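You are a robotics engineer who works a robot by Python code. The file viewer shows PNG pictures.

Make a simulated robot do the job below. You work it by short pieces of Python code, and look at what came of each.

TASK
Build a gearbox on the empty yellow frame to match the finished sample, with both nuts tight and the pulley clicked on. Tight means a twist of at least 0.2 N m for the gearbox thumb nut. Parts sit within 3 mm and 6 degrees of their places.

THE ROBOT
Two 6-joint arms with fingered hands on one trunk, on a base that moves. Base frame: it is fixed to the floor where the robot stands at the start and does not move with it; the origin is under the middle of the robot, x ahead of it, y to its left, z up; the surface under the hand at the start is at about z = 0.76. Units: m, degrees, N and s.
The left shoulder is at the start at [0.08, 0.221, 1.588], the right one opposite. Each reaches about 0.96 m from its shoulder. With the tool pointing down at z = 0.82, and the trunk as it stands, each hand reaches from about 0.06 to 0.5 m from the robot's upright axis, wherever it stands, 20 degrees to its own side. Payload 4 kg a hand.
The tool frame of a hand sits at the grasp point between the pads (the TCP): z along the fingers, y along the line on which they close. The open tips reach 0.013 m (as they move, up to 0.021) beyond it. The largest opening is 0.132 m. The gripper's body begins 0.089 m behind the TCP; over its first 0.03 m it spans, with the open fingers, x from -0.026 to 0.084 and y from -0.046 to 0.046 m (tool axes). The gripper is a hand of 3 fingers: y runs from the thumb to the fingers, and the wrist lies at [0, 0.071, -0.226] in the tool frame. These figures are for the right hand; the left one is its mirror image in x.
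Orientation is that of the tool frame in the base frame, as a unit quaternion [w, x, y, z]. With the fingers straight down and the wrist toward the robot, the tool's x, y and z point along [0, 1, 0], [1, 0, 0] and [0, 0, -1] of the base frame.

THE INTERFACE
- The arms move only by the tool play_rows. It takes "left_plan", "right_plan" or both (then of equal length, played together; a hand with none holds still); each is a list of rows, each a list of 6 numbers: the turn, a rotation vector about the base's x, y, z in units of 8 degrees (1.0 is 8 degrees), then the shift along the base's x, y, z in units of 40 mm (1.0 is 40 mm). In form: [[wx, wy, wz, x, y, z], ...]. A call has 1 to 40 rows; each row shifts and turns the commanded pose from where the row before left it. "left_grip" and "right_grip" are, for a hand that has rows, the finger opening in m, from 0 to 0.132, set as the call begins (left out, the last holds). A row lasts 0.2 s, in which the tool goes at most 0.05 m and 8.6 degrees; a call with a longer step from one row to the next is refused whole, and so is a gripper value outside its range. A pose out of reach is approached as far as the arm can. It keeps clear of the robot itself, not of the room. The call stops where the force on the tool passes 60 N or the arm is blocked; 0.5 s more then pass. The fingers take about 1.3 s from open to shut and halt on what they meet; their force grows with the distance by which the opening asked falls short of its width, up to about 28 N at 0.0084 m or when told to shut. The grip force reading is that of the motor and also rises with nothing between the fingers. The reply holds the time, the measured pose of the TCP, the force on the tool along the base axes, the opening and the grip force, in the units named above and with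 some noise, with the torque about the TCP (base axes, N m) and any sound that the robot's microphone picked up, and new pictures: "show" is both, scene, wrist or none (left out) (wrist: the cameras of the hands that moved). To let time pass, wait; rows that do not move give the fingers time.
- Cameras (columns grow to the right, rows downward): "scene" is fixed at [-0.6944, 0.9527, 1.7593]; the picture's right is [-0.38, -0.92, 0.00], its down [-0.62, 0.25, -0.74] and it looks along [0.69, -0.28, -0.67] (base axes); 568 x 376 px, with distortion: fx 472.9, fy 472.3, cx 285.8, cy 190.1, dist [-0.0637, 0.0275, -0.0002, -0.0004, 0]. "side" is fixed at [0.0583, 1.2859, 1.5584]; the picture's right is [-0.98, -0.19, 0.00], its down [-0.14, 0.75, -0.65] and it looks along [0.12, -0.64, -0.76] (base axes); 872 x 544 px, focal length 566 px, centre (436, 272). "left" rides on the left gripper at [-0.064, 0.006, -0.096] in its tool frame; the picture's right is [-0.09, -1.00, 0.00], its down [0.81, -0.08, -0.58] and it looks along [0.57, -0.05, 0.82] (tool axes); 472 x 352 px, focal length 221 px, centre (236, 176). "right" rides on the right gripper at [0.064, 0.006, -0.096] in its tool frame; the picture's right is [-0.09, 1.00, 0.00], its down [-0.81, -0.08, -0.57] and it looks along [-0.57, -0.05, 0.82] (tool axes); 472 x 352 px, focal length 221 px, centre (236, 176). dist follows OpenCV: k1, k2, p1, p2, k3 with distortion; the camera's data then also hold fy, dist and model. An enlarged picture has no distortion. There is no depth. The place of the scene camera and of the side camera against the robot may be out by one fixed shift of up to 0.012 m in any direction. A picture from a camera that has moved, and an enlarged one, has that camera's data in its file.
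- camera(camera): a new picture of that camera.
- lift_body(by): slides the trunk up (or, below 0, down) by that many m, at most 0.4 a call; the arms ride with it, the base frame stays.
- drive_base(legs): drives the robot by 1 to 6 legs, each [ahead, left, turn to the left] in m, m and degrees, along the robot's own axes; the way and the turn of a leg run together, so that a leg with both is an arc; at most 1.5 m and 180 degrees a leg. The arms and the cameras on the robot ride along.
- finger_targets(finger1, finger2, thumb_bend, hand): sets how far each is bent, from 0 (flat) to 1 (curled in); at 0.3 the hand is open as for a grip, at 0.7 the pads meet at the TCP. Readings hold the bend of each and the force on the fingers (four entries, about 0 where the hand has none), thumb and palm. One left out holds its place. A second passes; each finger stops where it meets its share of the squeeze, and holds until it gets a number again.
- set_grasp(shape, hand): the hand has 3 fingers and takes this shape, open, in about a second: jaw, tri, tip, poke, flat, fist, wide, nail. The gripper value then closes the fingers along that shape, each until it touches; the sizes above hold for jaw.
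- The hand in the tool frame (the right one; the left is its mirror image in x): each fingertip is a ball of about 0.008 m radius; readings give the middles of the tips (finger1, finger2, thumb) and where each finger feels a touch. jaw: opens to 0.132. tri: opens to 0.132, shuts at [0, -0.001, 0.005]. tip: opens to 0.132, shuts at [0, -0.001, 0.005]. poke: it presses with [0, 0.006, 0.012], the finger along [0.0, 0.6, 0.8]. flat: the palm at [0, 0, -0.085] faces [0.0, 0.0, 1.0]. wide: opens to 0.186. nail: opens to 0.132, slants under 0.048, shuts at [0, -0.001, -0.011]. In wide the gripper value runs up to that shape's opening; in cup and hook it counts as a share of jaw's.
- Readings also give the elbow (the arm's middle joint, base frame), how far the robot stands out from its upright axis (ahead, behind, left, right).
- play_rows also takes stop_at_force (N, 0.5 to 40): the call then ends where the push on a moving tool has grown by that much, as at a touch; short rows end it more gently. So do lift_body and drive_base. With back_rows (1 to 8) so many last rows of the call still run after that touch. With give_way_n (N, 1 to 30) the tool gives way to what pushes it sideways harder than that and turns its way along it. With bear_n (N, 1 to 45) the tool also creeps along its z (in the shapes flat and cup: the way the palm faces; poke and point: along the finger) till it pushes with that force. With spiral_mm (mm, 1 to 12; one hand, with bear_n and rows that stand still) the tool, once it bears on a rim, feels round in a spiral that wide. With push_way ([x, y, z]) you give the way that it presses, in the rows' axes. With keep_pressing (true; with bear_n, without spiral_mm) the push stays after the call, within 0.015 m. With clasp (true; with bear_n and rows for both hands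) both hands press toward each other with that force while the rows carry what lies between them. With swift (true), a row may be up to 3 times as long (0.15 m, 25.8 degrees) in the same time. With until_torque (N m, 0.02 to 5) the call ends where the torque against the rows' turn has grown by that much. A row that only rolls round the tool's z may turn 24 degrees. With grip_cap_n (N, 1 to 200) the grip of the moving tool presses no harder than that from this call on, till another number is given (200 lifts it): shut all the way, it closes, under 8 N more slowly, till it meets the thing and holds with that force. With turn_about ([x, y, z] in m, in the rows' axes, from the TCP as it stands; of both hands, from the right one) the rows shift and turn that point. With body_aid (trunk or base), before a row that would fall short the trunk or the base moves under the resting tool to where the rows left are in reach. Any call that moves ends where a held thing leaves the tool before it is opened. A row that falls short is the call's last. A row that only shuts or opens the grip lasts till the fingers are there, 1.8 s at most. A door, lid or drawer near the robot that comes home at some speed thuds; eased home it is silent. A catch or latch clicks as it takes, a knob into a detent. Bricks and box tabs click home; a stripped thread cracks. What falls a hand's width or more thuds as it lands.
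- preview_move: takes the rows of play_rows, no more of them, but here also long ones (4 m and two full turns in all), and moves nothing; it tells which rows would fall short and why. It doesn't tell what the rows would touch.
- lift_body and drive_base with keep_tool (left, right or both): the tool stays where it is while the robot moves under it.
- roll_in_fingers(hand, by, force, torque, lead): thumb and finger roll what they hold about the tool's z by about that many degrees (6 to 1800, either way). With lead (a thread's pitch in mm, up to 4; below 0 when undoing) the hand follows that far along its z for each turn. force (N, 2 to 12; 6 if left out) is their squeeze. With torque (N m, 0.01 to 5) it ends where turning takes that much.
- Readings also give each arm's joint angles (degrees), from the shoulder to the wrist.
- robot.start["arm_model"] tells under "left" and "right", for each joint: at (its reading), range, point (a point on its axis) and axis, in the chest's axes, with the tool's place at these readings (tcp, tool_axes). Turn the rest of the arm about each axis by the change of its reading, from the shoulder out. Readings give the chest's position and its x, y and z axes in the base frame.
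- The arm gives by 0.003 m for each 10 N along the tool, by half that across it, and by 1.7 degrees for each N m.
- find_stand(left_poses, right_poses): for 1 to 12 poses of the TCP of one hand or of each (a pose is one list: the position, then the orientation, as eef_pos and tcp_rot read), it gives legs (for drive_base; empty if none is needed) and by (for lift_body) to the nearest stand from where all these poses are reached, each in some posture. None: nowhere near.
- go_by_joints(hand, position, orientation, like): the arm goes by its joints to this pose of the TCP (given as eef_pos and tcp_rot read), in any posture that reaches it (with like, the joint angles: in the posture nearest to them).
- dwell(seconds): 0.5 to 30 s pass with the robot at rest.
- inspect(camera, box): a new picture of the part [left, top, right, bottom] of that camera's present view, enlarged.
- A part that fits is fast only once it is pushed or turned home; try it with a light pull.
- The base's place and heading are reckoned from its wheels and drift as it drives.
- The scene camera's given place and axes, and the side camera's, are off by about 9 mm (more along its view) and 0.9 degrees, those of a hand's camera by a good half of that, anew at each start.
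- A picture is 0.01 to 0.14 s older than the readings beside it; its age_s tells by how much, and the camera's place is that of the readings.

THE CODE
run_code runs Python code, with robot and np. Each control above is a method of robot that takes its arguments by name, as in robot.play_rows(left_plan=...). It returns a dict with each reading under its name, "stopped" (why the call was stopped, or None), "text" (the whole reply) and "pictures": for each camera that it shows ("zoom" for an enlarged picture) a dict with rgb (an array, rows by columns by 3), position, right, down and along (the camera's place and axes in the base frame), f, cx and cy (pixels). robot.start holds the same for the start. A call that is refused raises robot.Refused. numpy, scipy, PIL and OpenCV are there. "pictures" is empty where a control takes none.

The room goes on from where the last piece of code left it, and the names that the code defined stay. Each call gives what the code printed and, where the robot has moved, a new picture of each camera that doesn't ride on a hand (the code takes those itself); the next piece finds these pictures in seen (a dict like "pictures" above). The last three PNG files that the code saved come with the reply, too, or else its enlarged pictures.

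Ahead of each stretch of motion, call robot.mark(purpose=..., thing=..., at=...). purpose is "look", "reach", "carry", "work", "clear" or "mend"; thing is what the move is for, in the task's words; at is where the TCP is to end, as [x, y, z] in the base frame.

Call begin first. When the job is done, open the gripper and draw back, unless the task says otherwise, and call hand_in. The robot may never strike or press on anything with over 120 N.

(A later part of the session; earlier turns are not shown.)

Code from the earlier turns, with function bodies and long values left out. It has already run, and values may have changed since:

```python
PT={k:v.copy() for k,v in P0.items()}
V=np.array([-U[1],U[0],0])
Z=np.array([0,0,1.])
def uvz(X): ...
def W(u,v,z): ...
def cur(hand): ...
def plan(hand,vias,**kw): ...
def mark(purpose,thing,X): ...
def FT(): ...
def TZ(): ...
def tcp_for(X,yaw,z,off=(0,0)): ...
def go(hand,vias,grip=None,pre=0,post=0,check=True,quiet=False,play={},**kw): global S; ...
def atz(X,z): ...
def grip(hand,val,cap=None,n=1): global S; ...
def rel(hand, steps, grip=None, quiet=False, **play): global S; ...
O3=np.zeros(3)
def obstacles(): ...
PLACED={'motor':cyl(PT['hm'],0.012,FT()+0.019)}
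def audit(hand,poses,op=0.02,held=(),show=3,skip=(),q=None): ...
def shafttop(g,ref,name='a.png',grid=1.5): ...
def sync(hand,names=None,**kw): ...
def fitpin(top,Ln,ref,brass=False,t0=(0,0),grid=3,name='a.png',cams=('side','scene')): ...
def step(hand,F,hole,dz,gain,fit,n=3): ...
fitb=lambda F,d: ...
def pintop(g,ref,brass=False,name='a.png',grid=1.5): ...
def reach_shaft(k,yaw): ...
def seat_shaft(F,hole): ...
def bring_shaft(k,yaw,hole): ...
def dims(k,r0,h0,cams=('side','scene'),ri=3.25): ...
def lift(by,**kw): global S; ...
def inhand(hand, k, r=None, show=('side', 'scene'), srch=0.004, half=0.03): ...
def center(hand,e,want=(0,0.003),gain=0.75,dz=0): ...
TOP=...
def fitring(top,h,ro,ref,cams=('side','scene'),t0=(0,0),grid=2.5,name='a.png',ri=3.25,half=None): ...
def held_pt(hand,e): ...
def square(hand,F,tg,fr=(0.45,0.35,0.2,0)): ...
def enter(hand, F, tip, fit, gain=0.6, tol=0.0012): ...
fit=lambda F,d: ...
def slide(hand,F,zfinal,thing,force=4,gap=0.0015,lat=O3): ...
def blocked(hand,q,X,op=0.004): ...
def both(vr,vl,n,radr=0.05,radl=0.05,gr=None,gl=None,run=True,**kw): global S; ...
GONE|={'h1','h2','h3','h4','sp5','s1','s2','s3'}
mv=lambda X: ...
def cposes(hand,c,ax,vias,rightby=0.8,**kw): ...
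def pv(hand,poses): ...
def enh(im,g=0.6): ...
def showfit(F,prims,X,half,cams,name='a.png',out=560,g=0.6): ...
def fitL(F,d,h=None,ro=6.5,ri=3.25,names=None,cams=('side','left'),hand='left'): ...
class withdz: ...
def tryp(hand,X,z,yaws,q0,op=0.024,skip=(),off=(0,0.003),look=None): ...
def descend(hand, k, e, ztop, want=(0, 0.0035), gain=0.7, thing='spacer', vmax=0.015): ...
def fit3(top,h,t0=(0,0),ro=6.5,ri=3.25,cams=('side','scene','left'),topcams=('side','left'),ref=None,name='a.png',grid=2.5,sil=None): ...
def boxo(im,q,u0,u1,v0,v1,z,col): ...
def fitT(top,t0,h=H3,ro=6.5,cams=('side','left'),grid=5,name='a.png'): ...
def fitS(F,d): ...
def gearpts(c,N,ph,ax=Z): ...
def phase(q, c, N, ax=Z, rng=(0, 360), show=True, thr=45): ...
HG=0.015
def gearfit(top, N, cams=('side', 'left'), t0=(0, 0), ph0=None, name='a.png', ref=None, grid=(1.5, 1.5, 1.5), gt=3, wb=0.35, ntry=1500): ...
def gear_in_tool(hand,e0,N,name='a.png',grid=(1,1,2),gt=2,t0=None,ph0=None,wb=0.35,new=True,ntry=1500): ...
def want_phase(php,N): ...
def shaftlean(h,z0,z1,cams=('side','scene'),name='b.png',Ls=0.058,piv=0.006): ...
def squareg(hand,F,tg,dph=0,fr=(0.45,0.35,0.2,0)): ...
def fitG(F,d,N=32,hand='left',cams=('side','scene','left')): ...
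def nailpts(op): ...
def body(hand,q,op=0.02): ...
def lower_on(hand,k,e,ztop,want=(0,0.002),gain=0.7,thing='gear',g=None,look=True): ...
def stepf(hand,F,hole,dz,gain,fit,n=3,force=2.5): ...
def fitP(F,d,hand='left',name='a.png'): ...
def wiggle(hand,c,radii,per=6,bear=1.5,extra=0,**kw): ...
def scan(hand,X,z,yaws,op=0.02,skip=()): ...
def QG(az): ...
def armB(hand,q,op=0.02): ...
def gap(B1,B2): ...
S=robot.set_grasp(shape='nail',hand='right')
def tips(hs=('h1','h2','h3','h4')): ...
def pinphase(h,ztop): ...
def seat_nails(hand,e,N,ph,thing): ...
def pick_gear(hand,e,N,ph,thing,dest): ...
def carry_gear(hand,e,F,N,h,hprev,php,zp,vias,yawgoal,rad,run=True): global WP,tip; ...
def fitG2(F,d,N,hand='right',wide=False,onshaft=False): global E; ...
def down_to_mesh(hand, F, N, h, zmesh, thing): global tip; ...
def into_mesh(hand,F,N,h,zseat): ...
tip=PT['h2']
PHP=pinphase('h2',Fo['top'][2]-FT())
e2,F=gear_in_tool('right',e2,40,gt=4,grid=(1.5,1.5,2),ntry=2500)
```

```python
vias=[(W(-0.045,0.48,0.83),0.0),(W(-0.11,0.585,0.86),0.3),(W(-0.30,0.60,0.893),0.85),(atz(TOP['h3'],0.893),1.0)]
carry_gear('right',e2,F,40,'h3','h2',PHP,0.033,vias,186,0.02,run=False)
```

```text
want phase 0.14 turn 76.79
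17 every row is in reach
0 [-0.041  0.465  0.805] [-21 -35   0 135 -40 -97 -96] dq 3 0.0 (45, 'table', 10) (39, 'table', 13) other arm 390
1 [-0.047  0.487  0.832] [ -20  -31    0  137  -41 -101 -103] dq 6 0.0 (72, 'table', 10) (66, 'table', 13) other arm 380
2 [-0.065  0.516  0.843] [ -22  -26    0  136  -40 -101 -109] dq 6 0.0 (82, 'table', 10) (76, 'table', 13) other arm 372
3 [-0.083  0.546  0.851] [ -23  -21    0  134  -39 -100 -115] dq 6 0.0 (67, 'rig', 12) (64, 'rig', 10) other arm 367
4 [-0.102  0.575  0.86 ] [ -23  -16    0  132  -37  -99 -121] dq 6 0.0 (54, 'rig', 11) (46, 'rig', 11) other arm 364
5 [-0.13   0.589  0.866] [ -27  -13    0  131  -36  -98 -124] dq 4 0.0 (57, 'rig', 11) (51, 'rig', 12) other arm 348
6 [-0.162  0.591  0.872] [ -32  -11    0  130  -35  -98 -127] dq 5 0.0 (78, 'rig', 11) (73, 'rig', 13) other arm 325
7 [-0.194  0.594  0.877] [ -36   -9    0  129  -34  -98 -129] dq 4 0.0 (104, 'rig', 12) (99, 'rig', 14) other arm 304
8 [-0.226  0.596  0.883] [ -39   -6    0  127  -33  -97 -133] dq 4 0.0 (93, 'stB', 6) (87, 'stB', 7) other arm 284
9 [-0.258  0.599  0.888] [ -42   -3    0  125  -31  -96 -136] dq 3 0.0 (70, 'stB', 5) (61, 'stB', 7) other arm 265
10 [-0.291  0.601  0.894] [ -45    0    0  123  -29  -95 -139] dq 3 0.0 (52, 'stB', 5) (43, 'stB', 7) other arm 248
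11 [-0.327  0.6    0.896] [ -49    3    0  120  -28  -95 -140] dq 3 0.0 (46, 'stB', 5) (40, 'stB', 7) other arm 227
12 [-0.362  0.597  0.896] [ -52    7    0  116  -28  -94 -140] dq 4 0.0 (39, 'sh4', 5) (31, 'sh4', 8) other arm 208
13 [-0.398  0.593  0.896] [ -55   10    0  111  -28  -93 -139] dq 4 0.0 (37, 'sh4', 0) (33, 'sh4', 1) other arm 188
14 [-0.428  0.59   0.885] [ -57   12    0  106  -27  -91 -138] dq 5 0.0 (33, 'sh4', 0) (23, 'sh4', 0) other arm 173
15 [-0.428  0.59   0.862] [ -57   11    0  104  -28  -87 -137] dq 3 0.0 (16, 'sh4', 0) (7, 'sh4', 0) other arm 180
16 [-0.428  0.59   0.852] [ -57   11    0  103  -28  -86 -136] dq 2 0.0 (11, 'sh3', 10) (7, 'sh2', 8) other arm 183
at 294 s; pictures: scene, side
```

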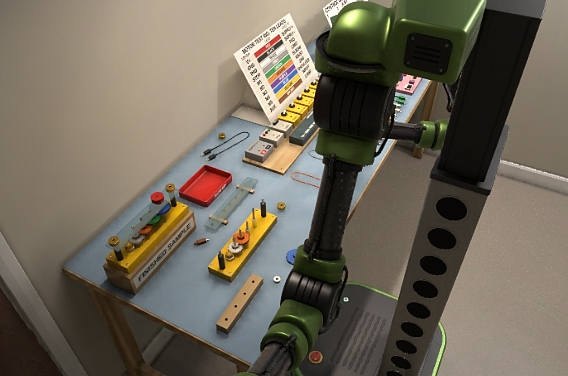

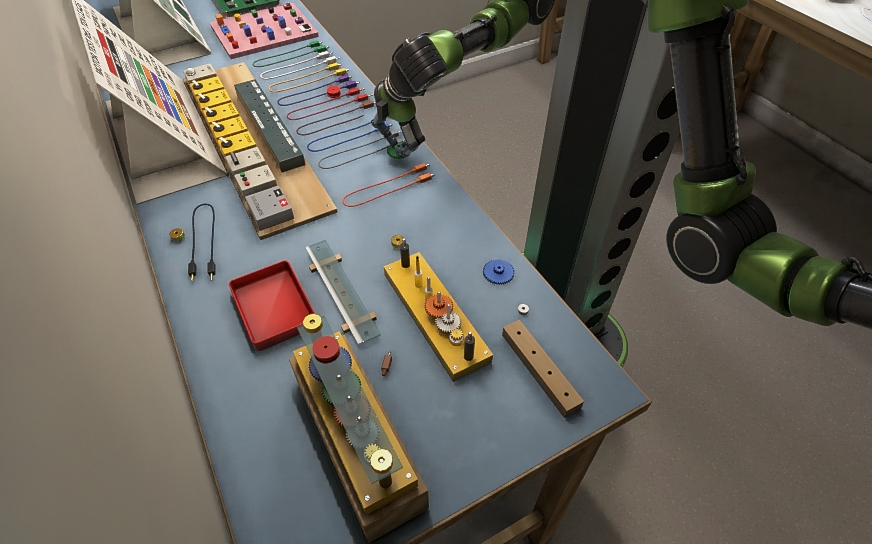

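```python
F=carry_gear('right',e2,F,40,'h3','h2',PHP,0.033,vias,186,0.02,run=True)
F['tilt']=np.zeros(2); F=fitG2(F,O3,40,wide=True)
```

```text
want phase 0.14 turn 76.79
17 rows; off target mm [-0.8  0.5 -2.8]
t=298.2 stop=None uvz=[-0.4292  0.591   0.8487] yaw=189.0 tilt=[-0.24 -1.19] F=[0.8 1.1 0.3] T=[-0.02, -0.03, 0.02] open=0.0073 gf=5.9 ff=[2.2, 2.9, 0.0, 0.0, 4.6, 0.0] tips=[[11.9, 10.6, -11.1], [-12.0, 12.4, -10.5], [-0.1, -11.7, -13.3]] q=[-57.6, 9.6, 0.0, 103.9, -28.1, -85.7, -135.8] trunk=[-0.591, 0.249]
   extra {'right_touch': [[0.0068, 0.0054, -0.0068], [-0.0069, 0.0063, -0.0058], [-0.0003, -0.006, -0.0103]], "right joints allow a turn about the tool's z of": [50.0, -30.0]}
true [-427.76  591.29  850.81] tilt [-0.5  -0.85] yaw 189.02 | read [-429.2  591.   848.7] | cmd [-428.5  590.5  851.5] ['stA', 'blue'] 0.2
top [ 0.11  0.66 17.84] foot [-0.01  0.99  2.85] tilt [ 0.44 -1.24] phase -0.54 0.579
top [ 0.34  0.71 17.69] foot [0.25 0.98 2.69] tilt [ 0.35 -1.04] phase -0.58 scores 0.61 0.74 in tool [  0.3   2.3 -12. ] hand-fixed [-0.4 -1.4 -0.6]
at 298 s; pictures: scene, side, b.png, a.png
```

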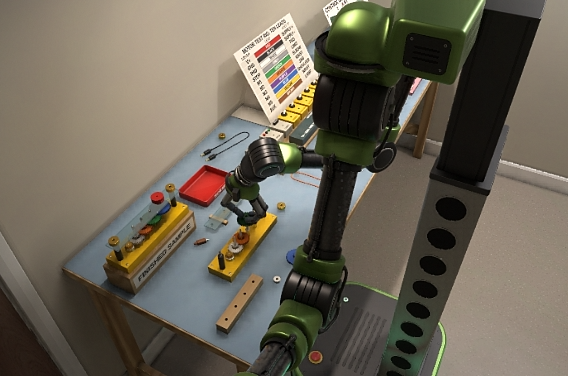

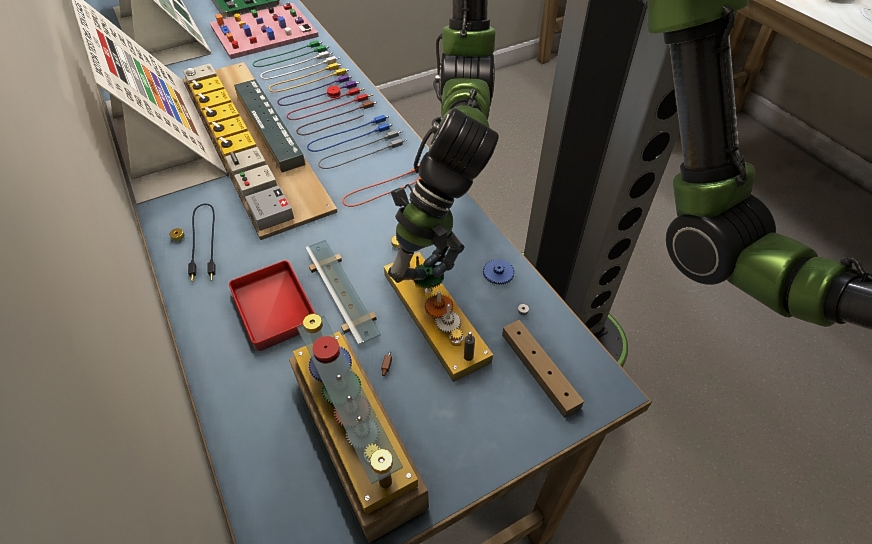

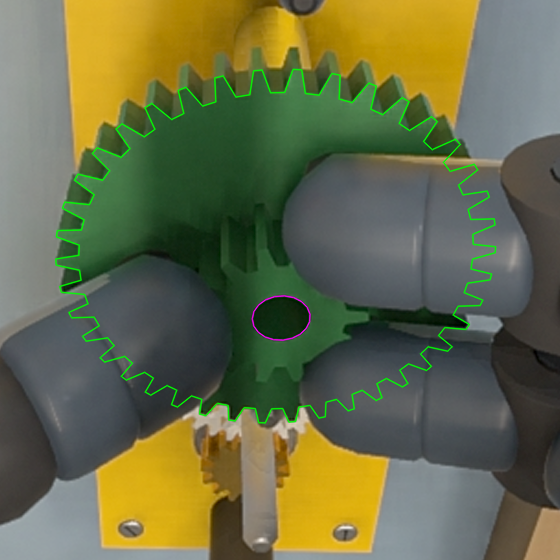

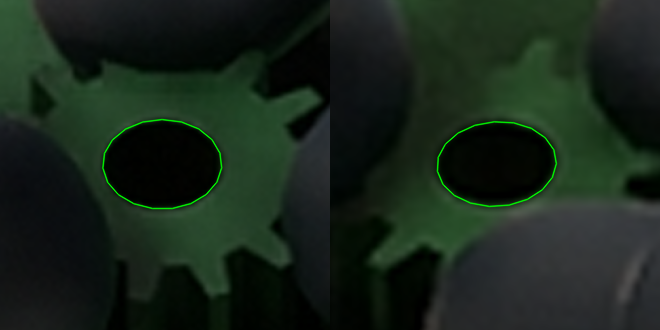

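```python
mark('carry','green gear',cur('right')[:3]-0.007*Z)
F=stepf('right',F,tip,(F['c']-tip)[2]+0.004,0.7,lambda F,d:fitG2(F,d,40),n=3,force=3)
```

```text
top [ 0.57  0.98 11.02] foot [ 0.43  1.3  -3.97] tilt [ 0.53 -1.24] phase -0.78 scores 0.61 0.74 in tool [  0.2   2.3 -11.9] hand-fixed [-0.   0.2  0.2]
   commanded [-0.17 -0.68 -6.69] error [0.4  0.95 0.03] F [0.3, 0.6, 0.5] ff [2.4, 2.8, 0.0, 0.0, 4.5, 0.0] None
at 299 s; pictures: scene, side, b.png, a.png
```

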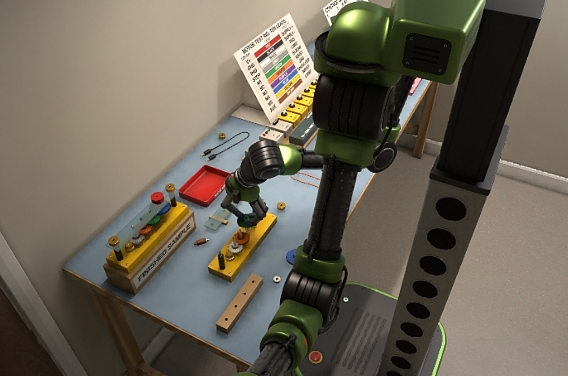

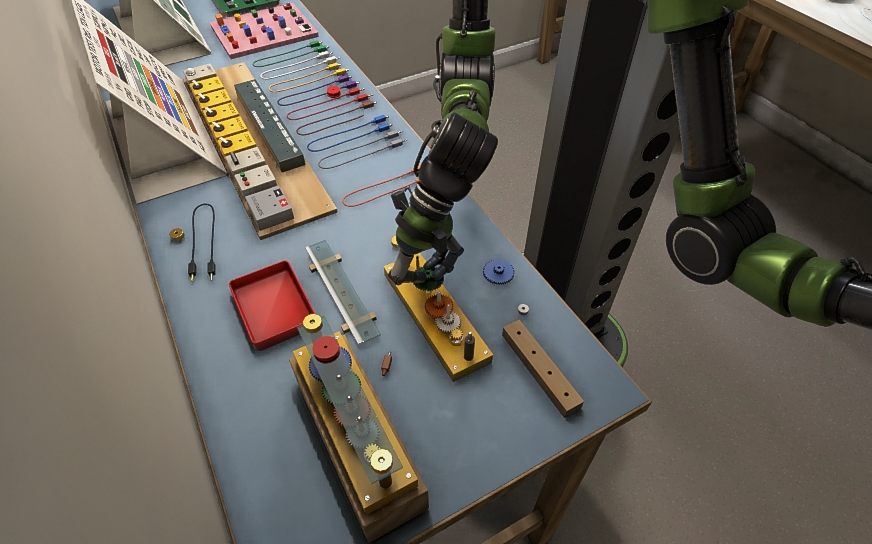

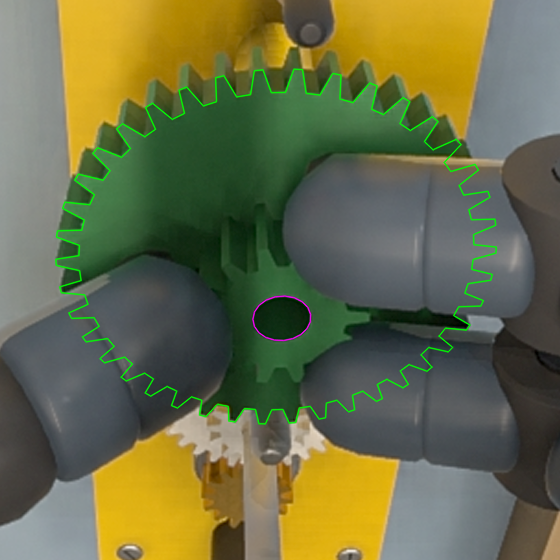

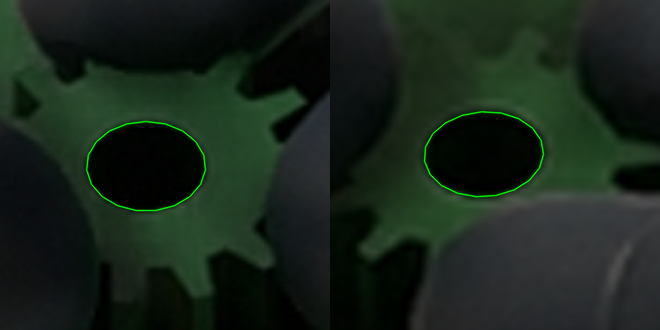

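```python
F=down_to_mesh('right',F,40,'h3',0.033,'green gear'); print(WP, (F['c'][2]-FT())*1000)
```

```text
t=300.5 stop=None uvz=[-0.4295  0.5899  0.8253] yaw=189.8 tilt=[ 0.21 -1.73] F=[ 1.  -1.   0.3] T=[-0.01, 0.03, 0.0] open=0.0072 gf=5.3 ff=[2.5, 3.6, 0.0, 0.1, 5.0, 0.1] tips=[[11.9, 11.3, -10.4], [-12.4, 11.2, -10.9], [-0.1, -11.7, -13.3]] q=[-57.6, 9.0, 0.0, 100.5, -27.6, -82.5, -134.9] trunk=[-0.591, 0.249]
   extra {'right_touch': [[0.0076, 0.0061, -0.007], [-0.0071, 0.0061, -0.0059], [0.0, -0.0056, -0.0103]], "right joints allow a turn about the tool's z of": [60.0, -30.0]}
top [-1.03 -0.53 50.63] foot [-1.04 -0.45 35.63] tilt [ 0.06 -0.29] phase 0.1 scores 0.35 0.44 in tool [  0.1   2.3 -11.7] hand-fixed [-0.2 -1.3  0. ]
0.13652899430630683 35.61553323575906
at 300 s; pictures: scene, side, b.png, a.png
```

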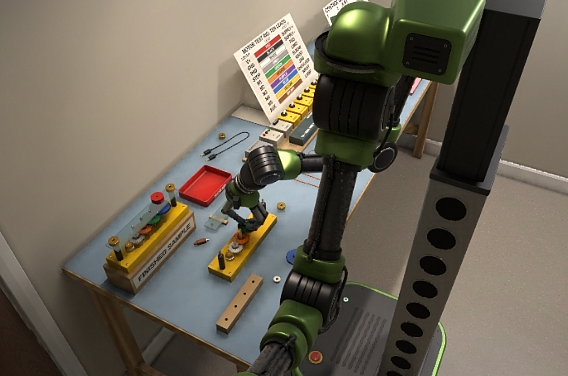

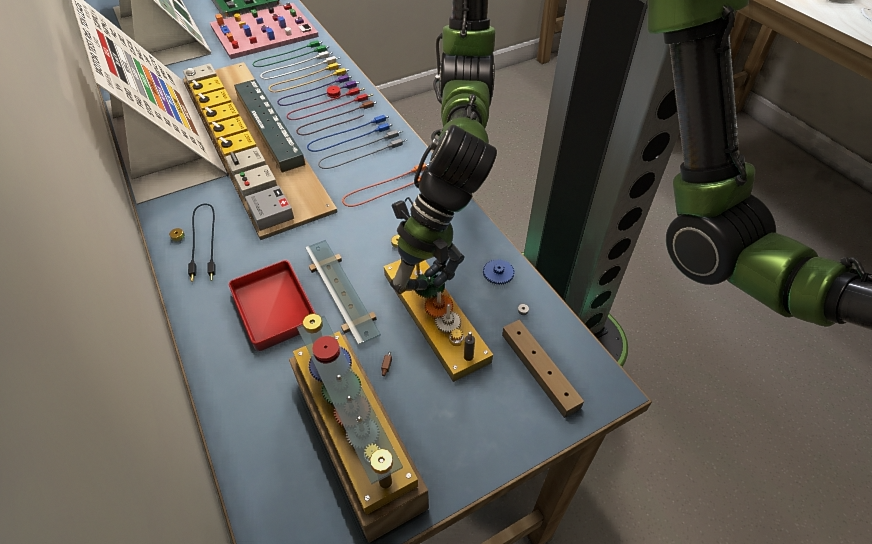

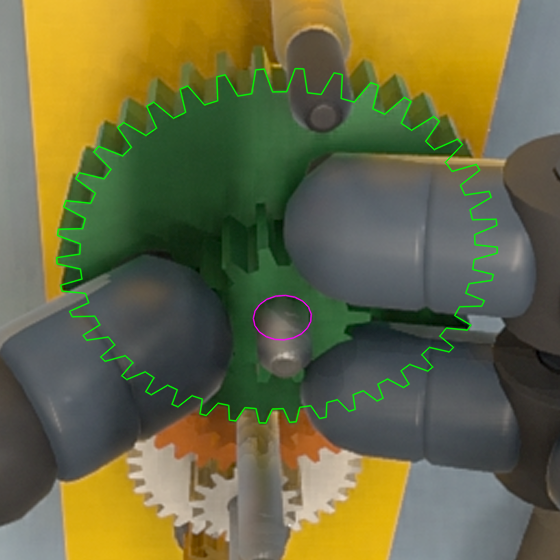

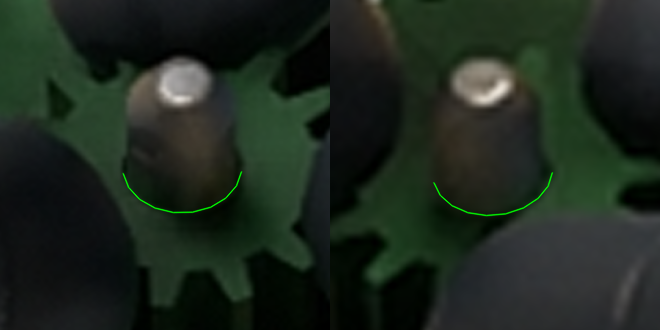

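```python
mark('carry','green gear',cur('right')[:3]-0.009*Z)
F=into_mesh('right',F,40,'h3',0.0255); print((F['c'][2]-FT())*1000)
```

```text
t=301.7 stop=None uvz=[-0.4278  0.5903  0.8155] yaw=189.8 tilt=[ 0.27 -1.83] F=[-0.7  0.2 -0.7] T=[0.02, -0.01, 0.01] open=0.0073 gf=6.0 ff=[2.2, 3.6, 0.1, 0.0, 5.2, 0.0] tips=[[11.9, 11.3, -10.4], [-12.4, 11.2, -10.9], [-0.1, -11.7, -13.3]] q=[-57.4, 8.7, 0.0, 99.3, -27.6, -81.1, -134.4] trunk=[-0.591, 0.249]
   extra {'right_touch': [[0.0067, 0.0072, -0.0073], [-0.0072, 0.0055, -0.0056], [0.0003, -0.0062, -0.0099]], "right joints allow a turn about the tool's z of": [60.0, -30.0]}
top [ 0.04  0.16 40.98] foot [-0.    0.12 25.98] tilt [0.14 0.15] phase -0.12 scores 0.32 0.41 in tool [  0.4   2.3 -12. ] hand-fixed [-1.5 -0.3 -0.4]
25.96810742567235
at 302 s; pictures: scene, side, b.png, a.png
```

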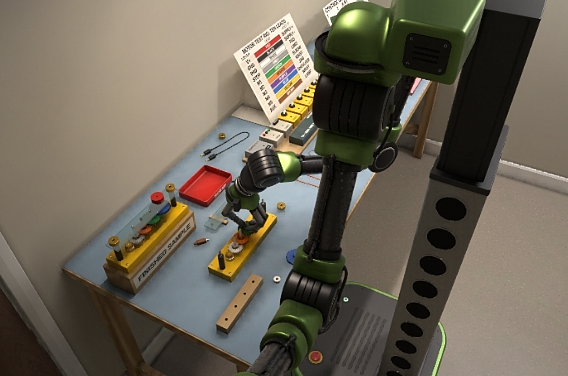

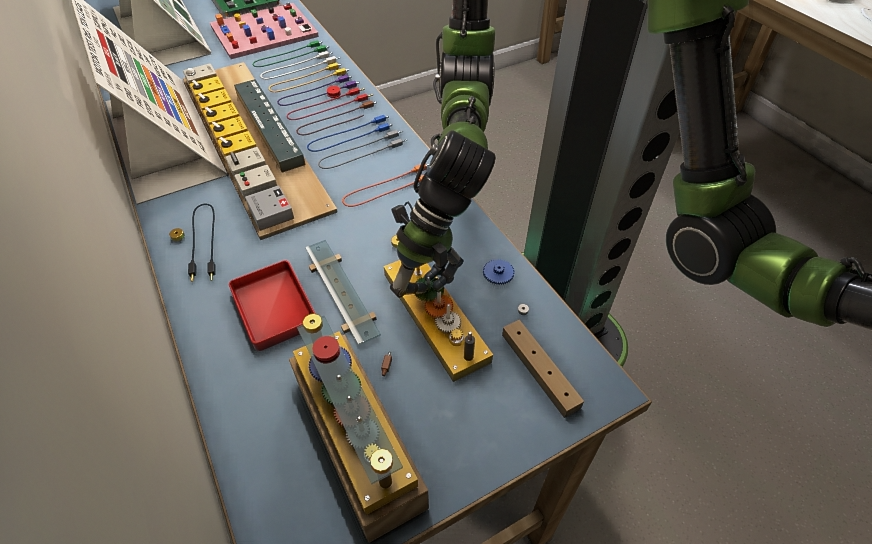

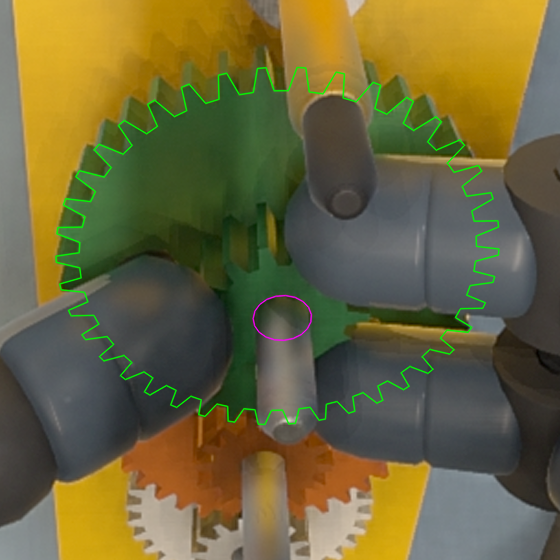

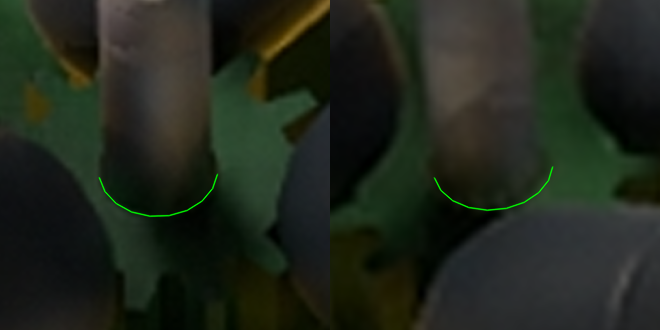

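```python
PLACED['gg']=('cyl',uvz(PT['h3'])[:2],0.0265,FT()+0.0315); PLACED['ggp']=('cyl',uvz(PT['h3'])[:2],0.01,FT()+0.0405)
print({k:uvz(v).round(4) for k,v in PT.items() if k in('blue','collar','nutA','nutB','pulley','plate','col','sp1','sp3')}); print(list(PT.keys()))
print(list(obstacles().keys()))
tipsave=tip
Fb=gearfit(atz(PT['blue'],TZ()+0.001+HG),44,('side','scene'),ref=atz(PT['blue'],TZ()),gt=0.3,grid=(2,2,1.5),ntry=1500)
print(uvz(Fb['top']))
```

```text
{'nutA': array([-0.2674,  0.5699,  0.777 ]), 'blue': array([-0.4178,  0.4404,  0.7767]), 'collar': array([-0.5106,  0.4498,  0.7697]), 'nutB': array([-0.0472,  0.9333,  0.777 ]), 'pulley': array([0.2724, 0.4838, 0.7747]), 'sp3': array([-0.6374,  0.8752,  0.7713])}
['h4', 'h3', 'h2', 'h1', 'hm', 'fs1', 'fs2', 'fs3', 'fs4', 'stB', 'stA', 'nutA', 'blue', 'fc1', 'fc2', 'fc3', 'fc4', 'Spul', 'collar', 's1', 'sb', 's2', 's3', 'pil1', 'pil2', 'sp2', 'rc3', 'rc4', 'white', 'orange', 'green', 'nutB', 'pulley', 'sp5', 'sp4', 'SnA', 'SnB', 'motor', 'sp3', 'motor2', 'th1', 'th2', 'th3', 'th4']
['table', 'frame', 'sample', 'sampletop', 'wall', 'rack', 'rig', 'sign', 'tray', 'stA', 'stB', 'blue', 'nutA', 'collar', 'motor', 'sh3', 'sh4', 'sh1', 'sh2', 'spc3', 'spc2', 'spc4', 'SnA', 'SnB', 'Spul', 'Sblue', 'Sframe', 'spc1', 'gw', 'gwp', 'pilA', 'pilB', 'go', 'gop', 'gg', 'ggp']
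top [ 0.1   0.04 16.1 ] foot [ 0.1 -0.   1.1] tilt [-0.01  0.15] phase 2.44 0.79
[-0.4177  0.4404  0.7767]
at 302 s; pictures: a.png
```

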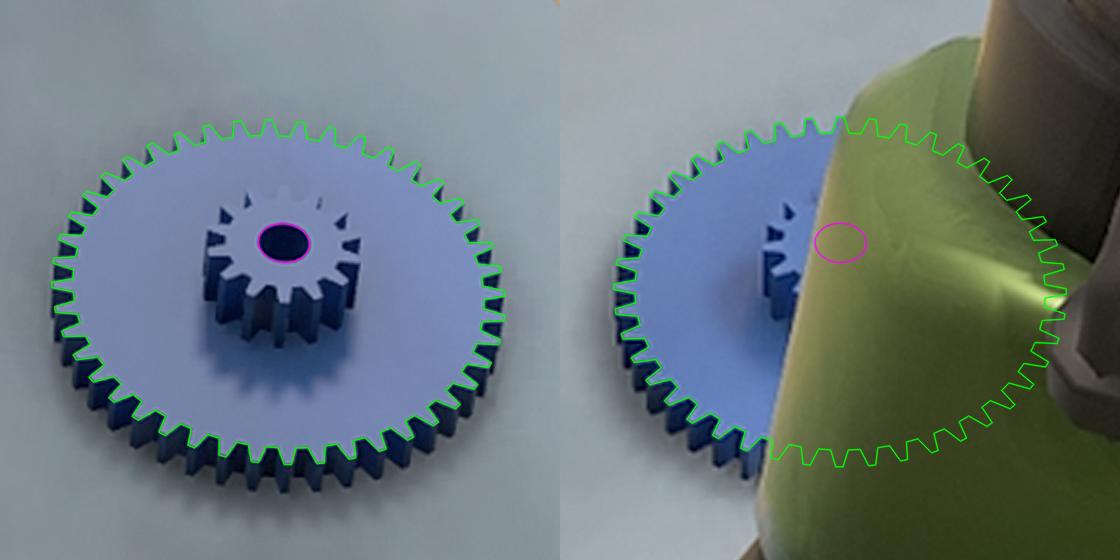

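```python
PT['blue']=Fb['top'].copy()
c0=cur('right'); yb=182
hov=tcp_for(PT['blue'],yb,PT['blue'][2]+0.012,(0,0.0017))
vias=[(atz(c0[:3],0.868),c0[3]),(atz(hov+0.03*V,0.84),yb),(atz(hov,0.81),yb),(hov,yb)]
P=plan('right',vias,rad=0.012,vmax=0.036); print(len(P),pv('right',P)); audit('right',P,0.02,show=1,skip=('blue',))
```

```text
8 every row is in reach
0 [-0.428  0.589  0.835] [ -57   10    0  101  -27  -84 -136] dq 3 0.0 (7, 'sh3', 10)  other arm 190
1 [-0.427  0.582  0.866] [ -58   10    0  105  -28  -89 -137] dq 5 0.0 (23, 'sh3', 10)  other arm 172
2 [-0.424  0.547  0.858] [ -62    7    0  108  -31  -91 -132] dq 5 0.0 (22, 'sh3', 10)  other arm 149
3 [-0.421  0.513  0.85 ] [ -67    5    0  110  -34  -94 -126] dq 6 0.0 (27, 'sh3', 12)  other arm 130
4 [-0.418  0.479  0.841] [ -72    3    0  111  -36  -96 -120] dq 6 0.0 (41, 'sh3', 12)  other arm 116
5 [-0.418  0.452  0.82 ] [ -76    0    0  109  -38  -96 -115] dq 6 0.0 (47, 'gg', 12)  other arm 118
6 [-0.418  0.442  0.799] [ -78   -1    0  107  -38  -94 -111] dq 3 0.0 (39, 'table', 10)  other arm 121
7 [-0.418  0.442  0.789] [ -78   -1    0  106  -38  -93 -110] dq 1 0.0 (28, 'table', 10)  other arm 126
at 302 s; pictures: scene, side
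```

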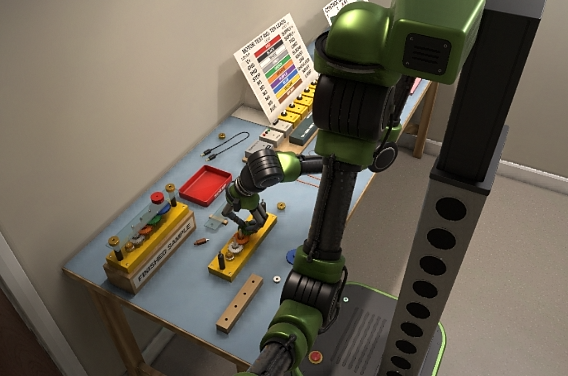

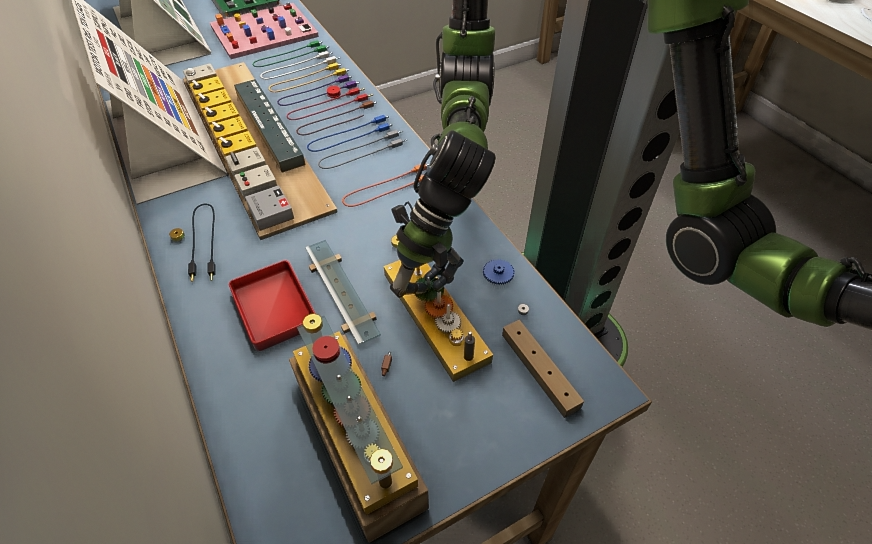

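```python
mark('clear','green gear',atz(c0[:3],0.87))
grip('right',0.020)
mark('reach','blue gear',hov)
vias=[(atz(c0[:3],0.874),c0[3]),(atz(hov+0.03*V,0.845),yb),(atz(hov,0.81),yb),(hov,yb)]
go('right',vias,rad=0.012,vmax=0.036)
e2,F=gear_in_tool('right',np.array([0,0.0017,0.012]),44,gt=0.3,grid=(2.5,2.5,2.5),ph0=2.44,ntry=1500)
tips()
PHP=pinphase('h3',0.0405)
```

```text
t=302.8 stop=None uvz=[-0.4279  0.5904  0.8156] yaw=189.8 tilt=[ 0.21 -1.73] F=[ 1.   1.1 -0.2] T=[0.01, -0.02, 0.0] open=0.0192 gf=0.0 ff=[0.1, 0.0, 0.0, 0.0, 0.1, 0.1] tips=[[12.3, 18.9, -10.2], [-11.3, 17.6, -10.7], [-0.4, -18.8, -11.7]] q=[-57.4, 8.7, 0.0, 99.3, -27.6, -81.1, -134.4] trunk=[-0.591, 0.249]
   extra {'left_mean force': [-0.14, -0.03, 0.06], 'right_mean force': [0.09, -0.03, 0.14], "right joints allow a turn about the tool's z of": [60.0, -30.0]}
9 rows; off target mm [ 0.8 -2.  -2. ]
t=305.1 stop=None uvz=[-0.417   0.4401  0.7867] yaw=182.3 tilt=[-0.05  0.1 ] F=[-0.2 -0.7  0.3] T=[0.01, 0.04, -0.01] open=0.0188 gf=0.1 ff=[0.1, 0.0, 0.0, 0.0, 0.0, 0.0] tips=[[12.3, 18.9, -10.2], [-11.3, 17.6, -10.7], [0.6, -19.6, -10.9]] q=[-78.3, -1.3, 0.0, 106.1, -38.8, -92.7, -109.9] trunk=[-0.591, 0.249]
   extra {"right joints allow a turn about the tool's z of": [30.0, -60.0]}
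top [ -0.56  -1.26 -11.6 ] foot [ -0.59  -1.29 -26.6 ] tilt [0.12 0.1 ] phase 2.53 0.935
   in tool [-0.62  1.25 11.6 ] axis in tool [ 0.19 -0.14]
h1 [ 0.32 -1.13 57.96] 0.42
h2 [-1.3  -0.59 58.  ] 0.36
h3 [-0.38 -0.27 57.8 ] 0.42
h4 [ 0.13  0.87 74.1 ] 0.55
pinion h3 [[-9.61, 0.13], [-8.55, 0.08]] -9.32
at 305 s; pictures: scene, side, a.png, b.png, c.png
```

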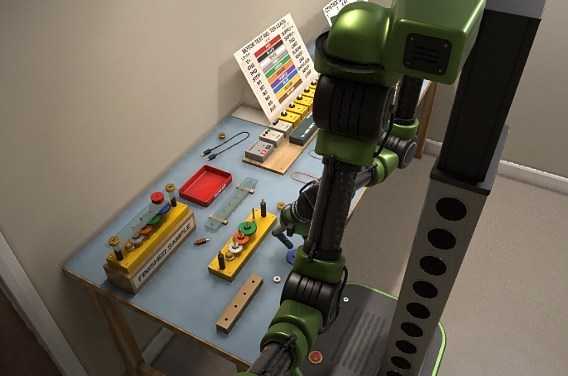

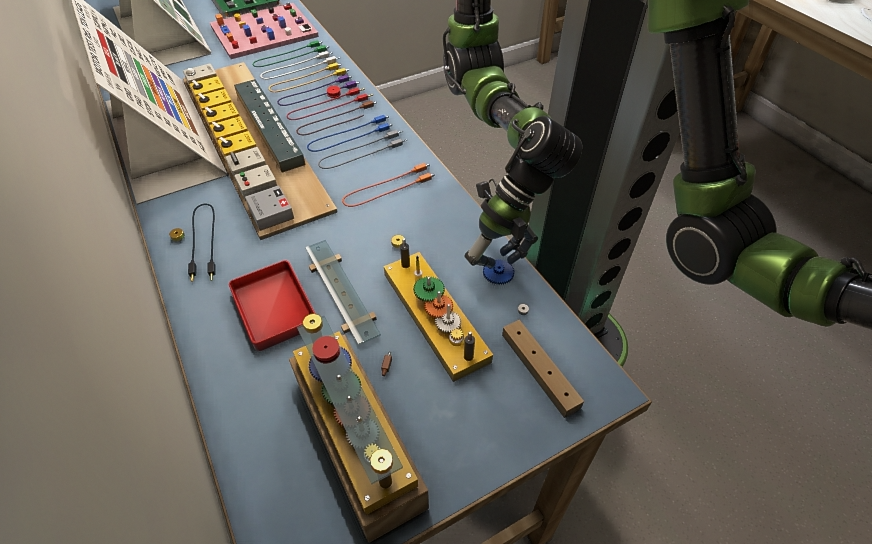

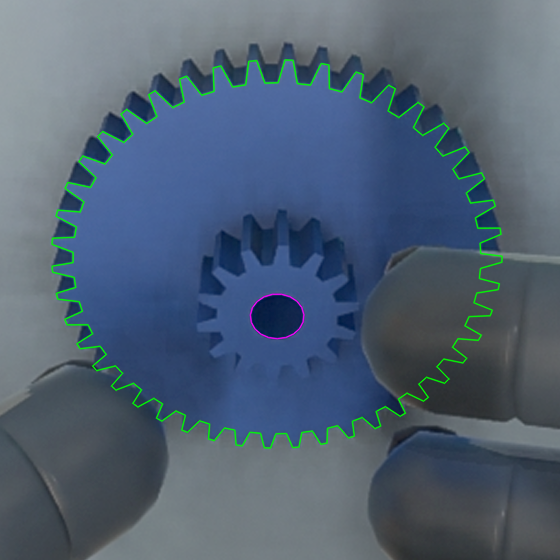

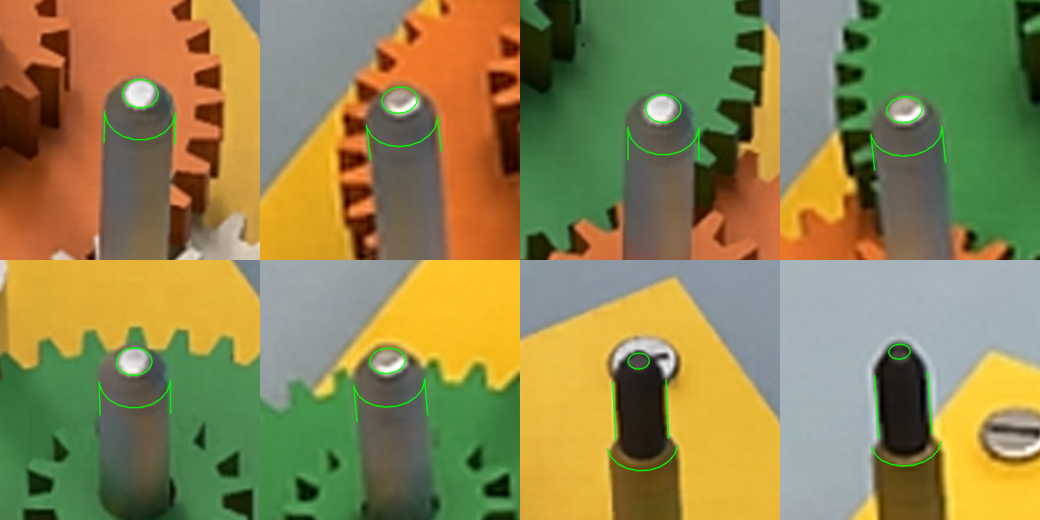

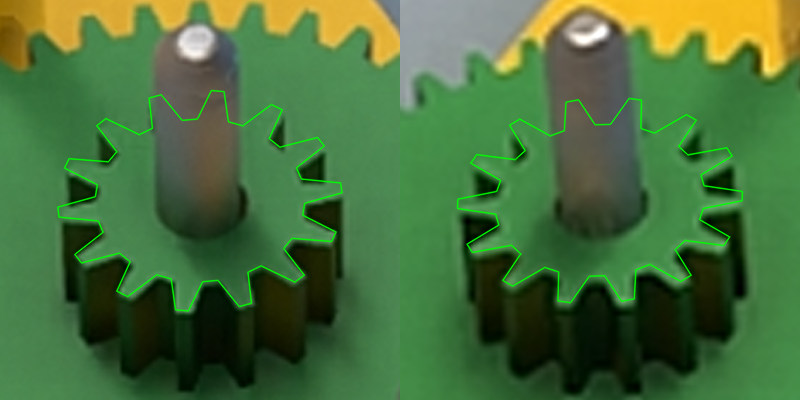

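```python
e2,F=seat_nails('right',e2,44,F['ph'],'blue gear')
```

```text
t=306.3 stop=None uvz=[-0.4182  0.4435  0.7661] yaw=182.3 tilt=[0. 0.] F=[ 0.4 -0.3 -0.3] T=[-0.02, 0.0, 0.01] open=0.0188 gf=0.0 ff=[0.1, 0.0, 0.0, 0.1, 0.0, 0.1] tips=[[12.3, 18.9, -10.2], [-11.3, 17.6, -10.7], [0.6, -19.6, -10.9]] q=[-78.2, -1.6, 0.0, 102.6, -38.7, -89.8, -107.6] trunk=[-0.591, 0.249]
   extra {"right joints allow a turn about the tool's z of": [40.0, -60.0]}
top [ 0.15 -1.71 10.45] foot [ 0.11 -1.71 -4.55] tilt [ 0.15 -0.02] phase 2.6 0.781
   in tool [  0.1    1.72 -10.45] axis in tool [0.22 0.03]
at 306 s; pictures: scene, side, a.png
```

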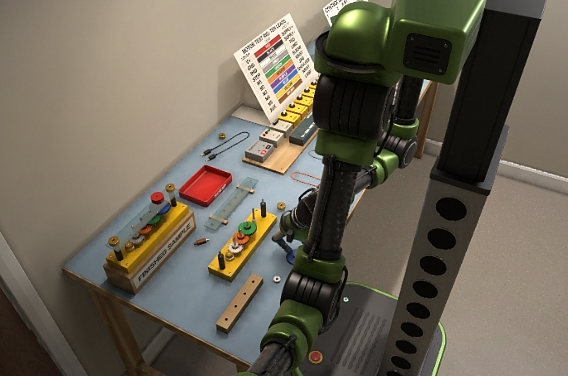

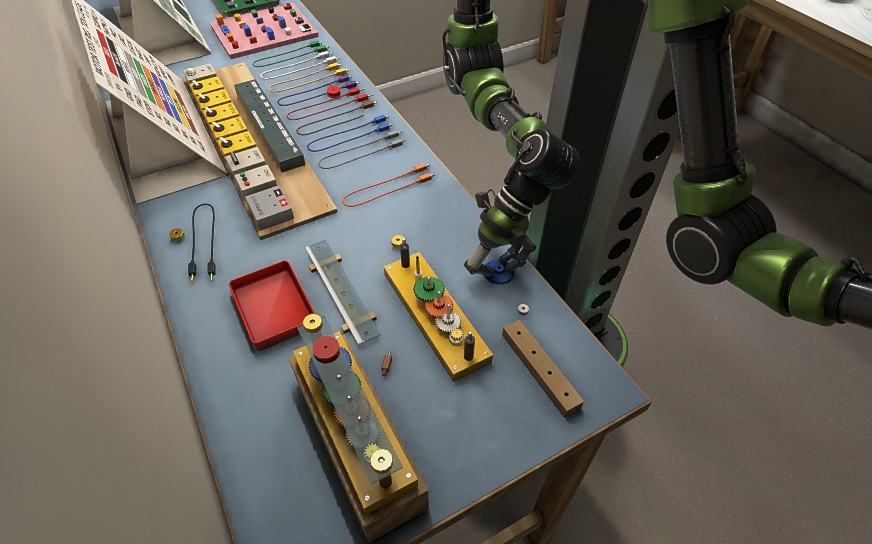

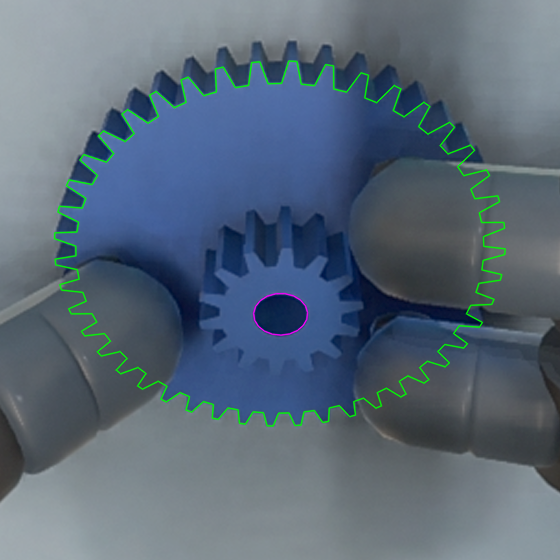

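```python
e2,F=pick_gear('right',e2,44,F['ph'],'blue gear',TOP['h4'])
ff=S['right_finger forces']
if min(ff[0],ff[1])>1.5 and ff[4]>3.5 and e2[2]<-0.011:
    mark('carry','blue gear',TOP['h4']); GONE.add('blue')
    rel('right',[(0.004*Z,O3),(0.008*Z,O3),(0.008*Z,O3),(0.006*Z,O3)])
    e2,F=gear_in_tool('right',e2,44,gt=4,grid=(1.5,1.5,2),ntry=2500); E=e2.copy()
    vias=[(W(-0.412,0.47,0.85),0.3),(W(-0.40,0.53,0.888),0.7),(atz(TOP['h4'],0.892),1.0)]
    carry_gear('right',e2,F,44,'h4','h3',PHP,0.0405,vias,186,0.015,run=False)
```

```text
t=307.5 stop=None uvz=[-0.4183  0.4428  0.7638] yaw=182.3 tilt=[-0.05  0.1 ] F=[-0.8  0.5  0.6] T=[0.06, -0.03, 0.03] open=0.02 gf=0.0 ff=[0.1, 0.0, 0.1, 0.0, 1.3, 0.0] tips=[[12.3, 18.9, -10.2], [-11.3, 17.6, -10.7], [0.4, -19.5, -11.8]] q=[-78.2, -1.5, 0.0, 102.4, -38.7, -89.6, -107.5] trunk=[-0.591, 0.249]
   extra {'left_mean force': [0.02, -0.14, 0.06], 'right_mean force': [0.57, -0.19, 1.89], 'right_touch': [None, None, [-0.0001, -0.0171, -0.0017]], "right joints allow a turn about the tool's z of": [40.0, -60.0]}
t=308.7 stop=None uvz=[-0.4181  0.4423  0.7637] yaw=182.3 tilt=[0. 0.] F=[ 0.3 -0.3  1.1] T=[-0.03, 0.06, -0.02] open=0.0066 gf=6.1 ff=[3.5, 3.8, 0.0, 0.0, 6.4, 0.1] tips=[[12.0, 11.8, -9.8], [-12.1, 12.1, -10.5], [0.1, -11.8, -11.1]] q=[-78.2, -1.5, 0.0, 102.4, -38.7, -89.6, -107.4] trunk=[-0.591, 0.249]
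   extra {'right_touch': [[0.0071, 0.0076, -0.0052], [-0.0066, 0.0067, -0.0048], [-0.0011, -0.0051, -0.01]], "right joints allow a turn about the tool's z of": [40.0, -60.0]}
top [ 0.23 -2.69 12.  ] foot [ 0.22 -2.72 -3.  ] tilt [0.04 0.14] phase 3.38 0.763
   in tool [  0.13   2.7  -12.  ] axis in tool [ 0.1  -0.13]
t=310.1 stop=None uvz=[-0.4192  0.4442  0.7894] yaw=182.3 tilt=[0. 0.] F=[-0.3 -0.3 -0.5] T=[-0.01, -0.03, -0.03] open=0.0067 gf=6.1 ff=[3.2, 3.2, 0.0, 0.1, 5.6, 0.1] tips=[[12.0, 11.8, -9.8], [-12.0, 12.0, -10.4], [-0.1, -11.8, -13.6]] q=[-78.1, -1.0, 0.0, 106.2, -38.7, -92.9, -110.2] trunk=[-0.591, 0.249]
   extra {'right_touch': [[0.0074, 0.0073, -0.0064], [-0.0073, 0.0069, -0.0062], [0.0005, -0.0052, -0.0097]], "right joints allow a turn about the tool's z of": [30.0, -60.0]}
top [ 0.13 -2.63 11.71] foot [ 0.14 -1.94 -3.27] tilt [-0.03 -2.63] phase -4.0 0.733
   in tool [  0.05   2.64 -11.71] axis in tool [-0.05  2.65]
want phase -0.72 turn 3.28
8 every row is in reach
0 [-0.417  0.449  0.807] [ -76    0    0  108  -38  -94 -113] dq 3 0.0 (46, 'table', 10) (40, 'table', 12) other arm 122
1 [-0.414  0.464  0.838] [ -74    1    0  112  -37  -97 -119] dq 6 0.0 (56, 'gg', 12) (71, 'table', 12) other arm 115
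2 [-0.409  0.488  0.863] [ -70    3    0  115  -35  -98 -124] dq 6 0.0 (46, 'sh4', 12) (66, 'gg', 12) other arm 117
3 [-0.403  0.517  0.882] [ -65    5    0  116  -33  -98 -130] dq 6 0.0 (44, 'sh4', 12) (47, 'sh4', 13) other arm 132
4 [-0.398  0.55   0.892] [ -60    7    0  115  -31  -97 -135] dq 5 0.0 (40, 'sh4', 10) (30, 'sh4', 13) other arm 155
5 [-0.392  0.585  0.895] [ -55    9    0  113  -28  -95 -139] dq 5 0.0 (35, 'sh4', 10) (32, 'sh4', 12) other arm 185
6 [-0.391  0.592  0.879] [ -54    8    0  111  -27  -92 -138] dq 3 0.0 (22, 'sh4', 10) (24, 'sh4', 11) other arm 196
7 [-0.391  0.592  0.868] [ -54    8    0  109  -27  -91 -138] dq 2 0.0 (12, 'sh4', 10) (20, 'sh4', 7) other arm 198
at 310 s; pictures: scene, side, a.png
```

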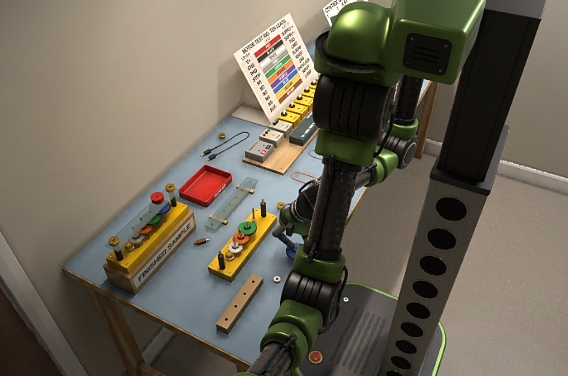

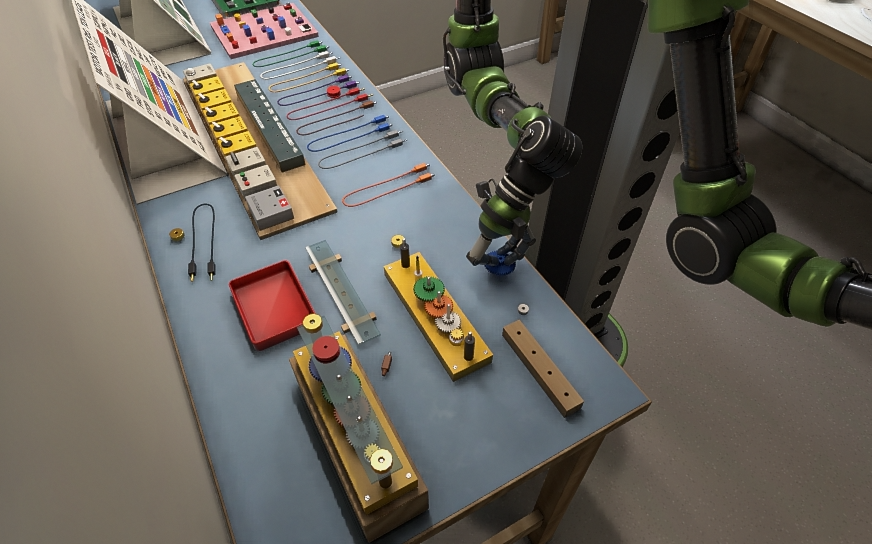

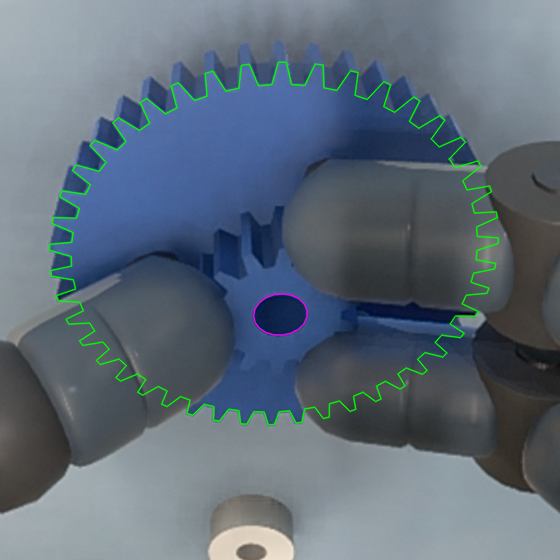

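```python
F=carry_gear('right',e2,F,44,'h4','h3',PHP,0.0405,vias,186,0.015,run=True)
F['tilt']=np.zeros(2); F=fitG2(F,O3,44,wide=True)
```

```text
want phase -0.72 turn 3.28
8 rows; off target mm [ 0.3  1.3 -1. ]
t=312.2 stop=None uvz=[-0.3908  0.593   0.8674] yaw=185.4 tilt=[ 0.56 -2.04] F=[0.2 0.6 0. ] T=[-0.01, 0.0, 0.01] open=0.0066 gf=6.3 ff=[3.2, 3.1, 0.0, 0.0, 5.7, 0.0] tips=[[12.0, 11.8, -9.8], [-11.9, 10.6, -9.6], [-0.1, -11.8, -13.6]] q=[-54.7, 7.4, 0.0, 110.1, -27.9, -90.7, -137.7] trunk=[-0.591, 0.249]
   extra {'right_touch': [[0.0063, 0.0067, -0.0064], [-0.007, 0.0073, -0.007], [-0.001, -0.0062, -0.0096]], "right joints allow a turn about the tool's z of": [40.0, -30.0]}
true [-391.42  593.13  868.55] tilt [ 0.29 -2.05] yaw 185.69 | read [-390.8  593.   867.4] | cmd [-391.1  591.7  868.4] ['th1', 'stA'] 0.3
top [-0.08  1.12 19.85] foot [0.01 1.47 4.85] tilt [-0.34 -1.34] phase -0.35 0.574
top [ 0.32  1.06 19.44] foot [0.37 1.37 4.44] tilt [-0.19 -1.18] phase -0.43 scores 0.62 0.74 in tool [ -0.    2.6 -11.7] hand-fixed [-0.3  0.8 -1.3]
at 312 s; pictures: scene, side, b.png, a.png
```

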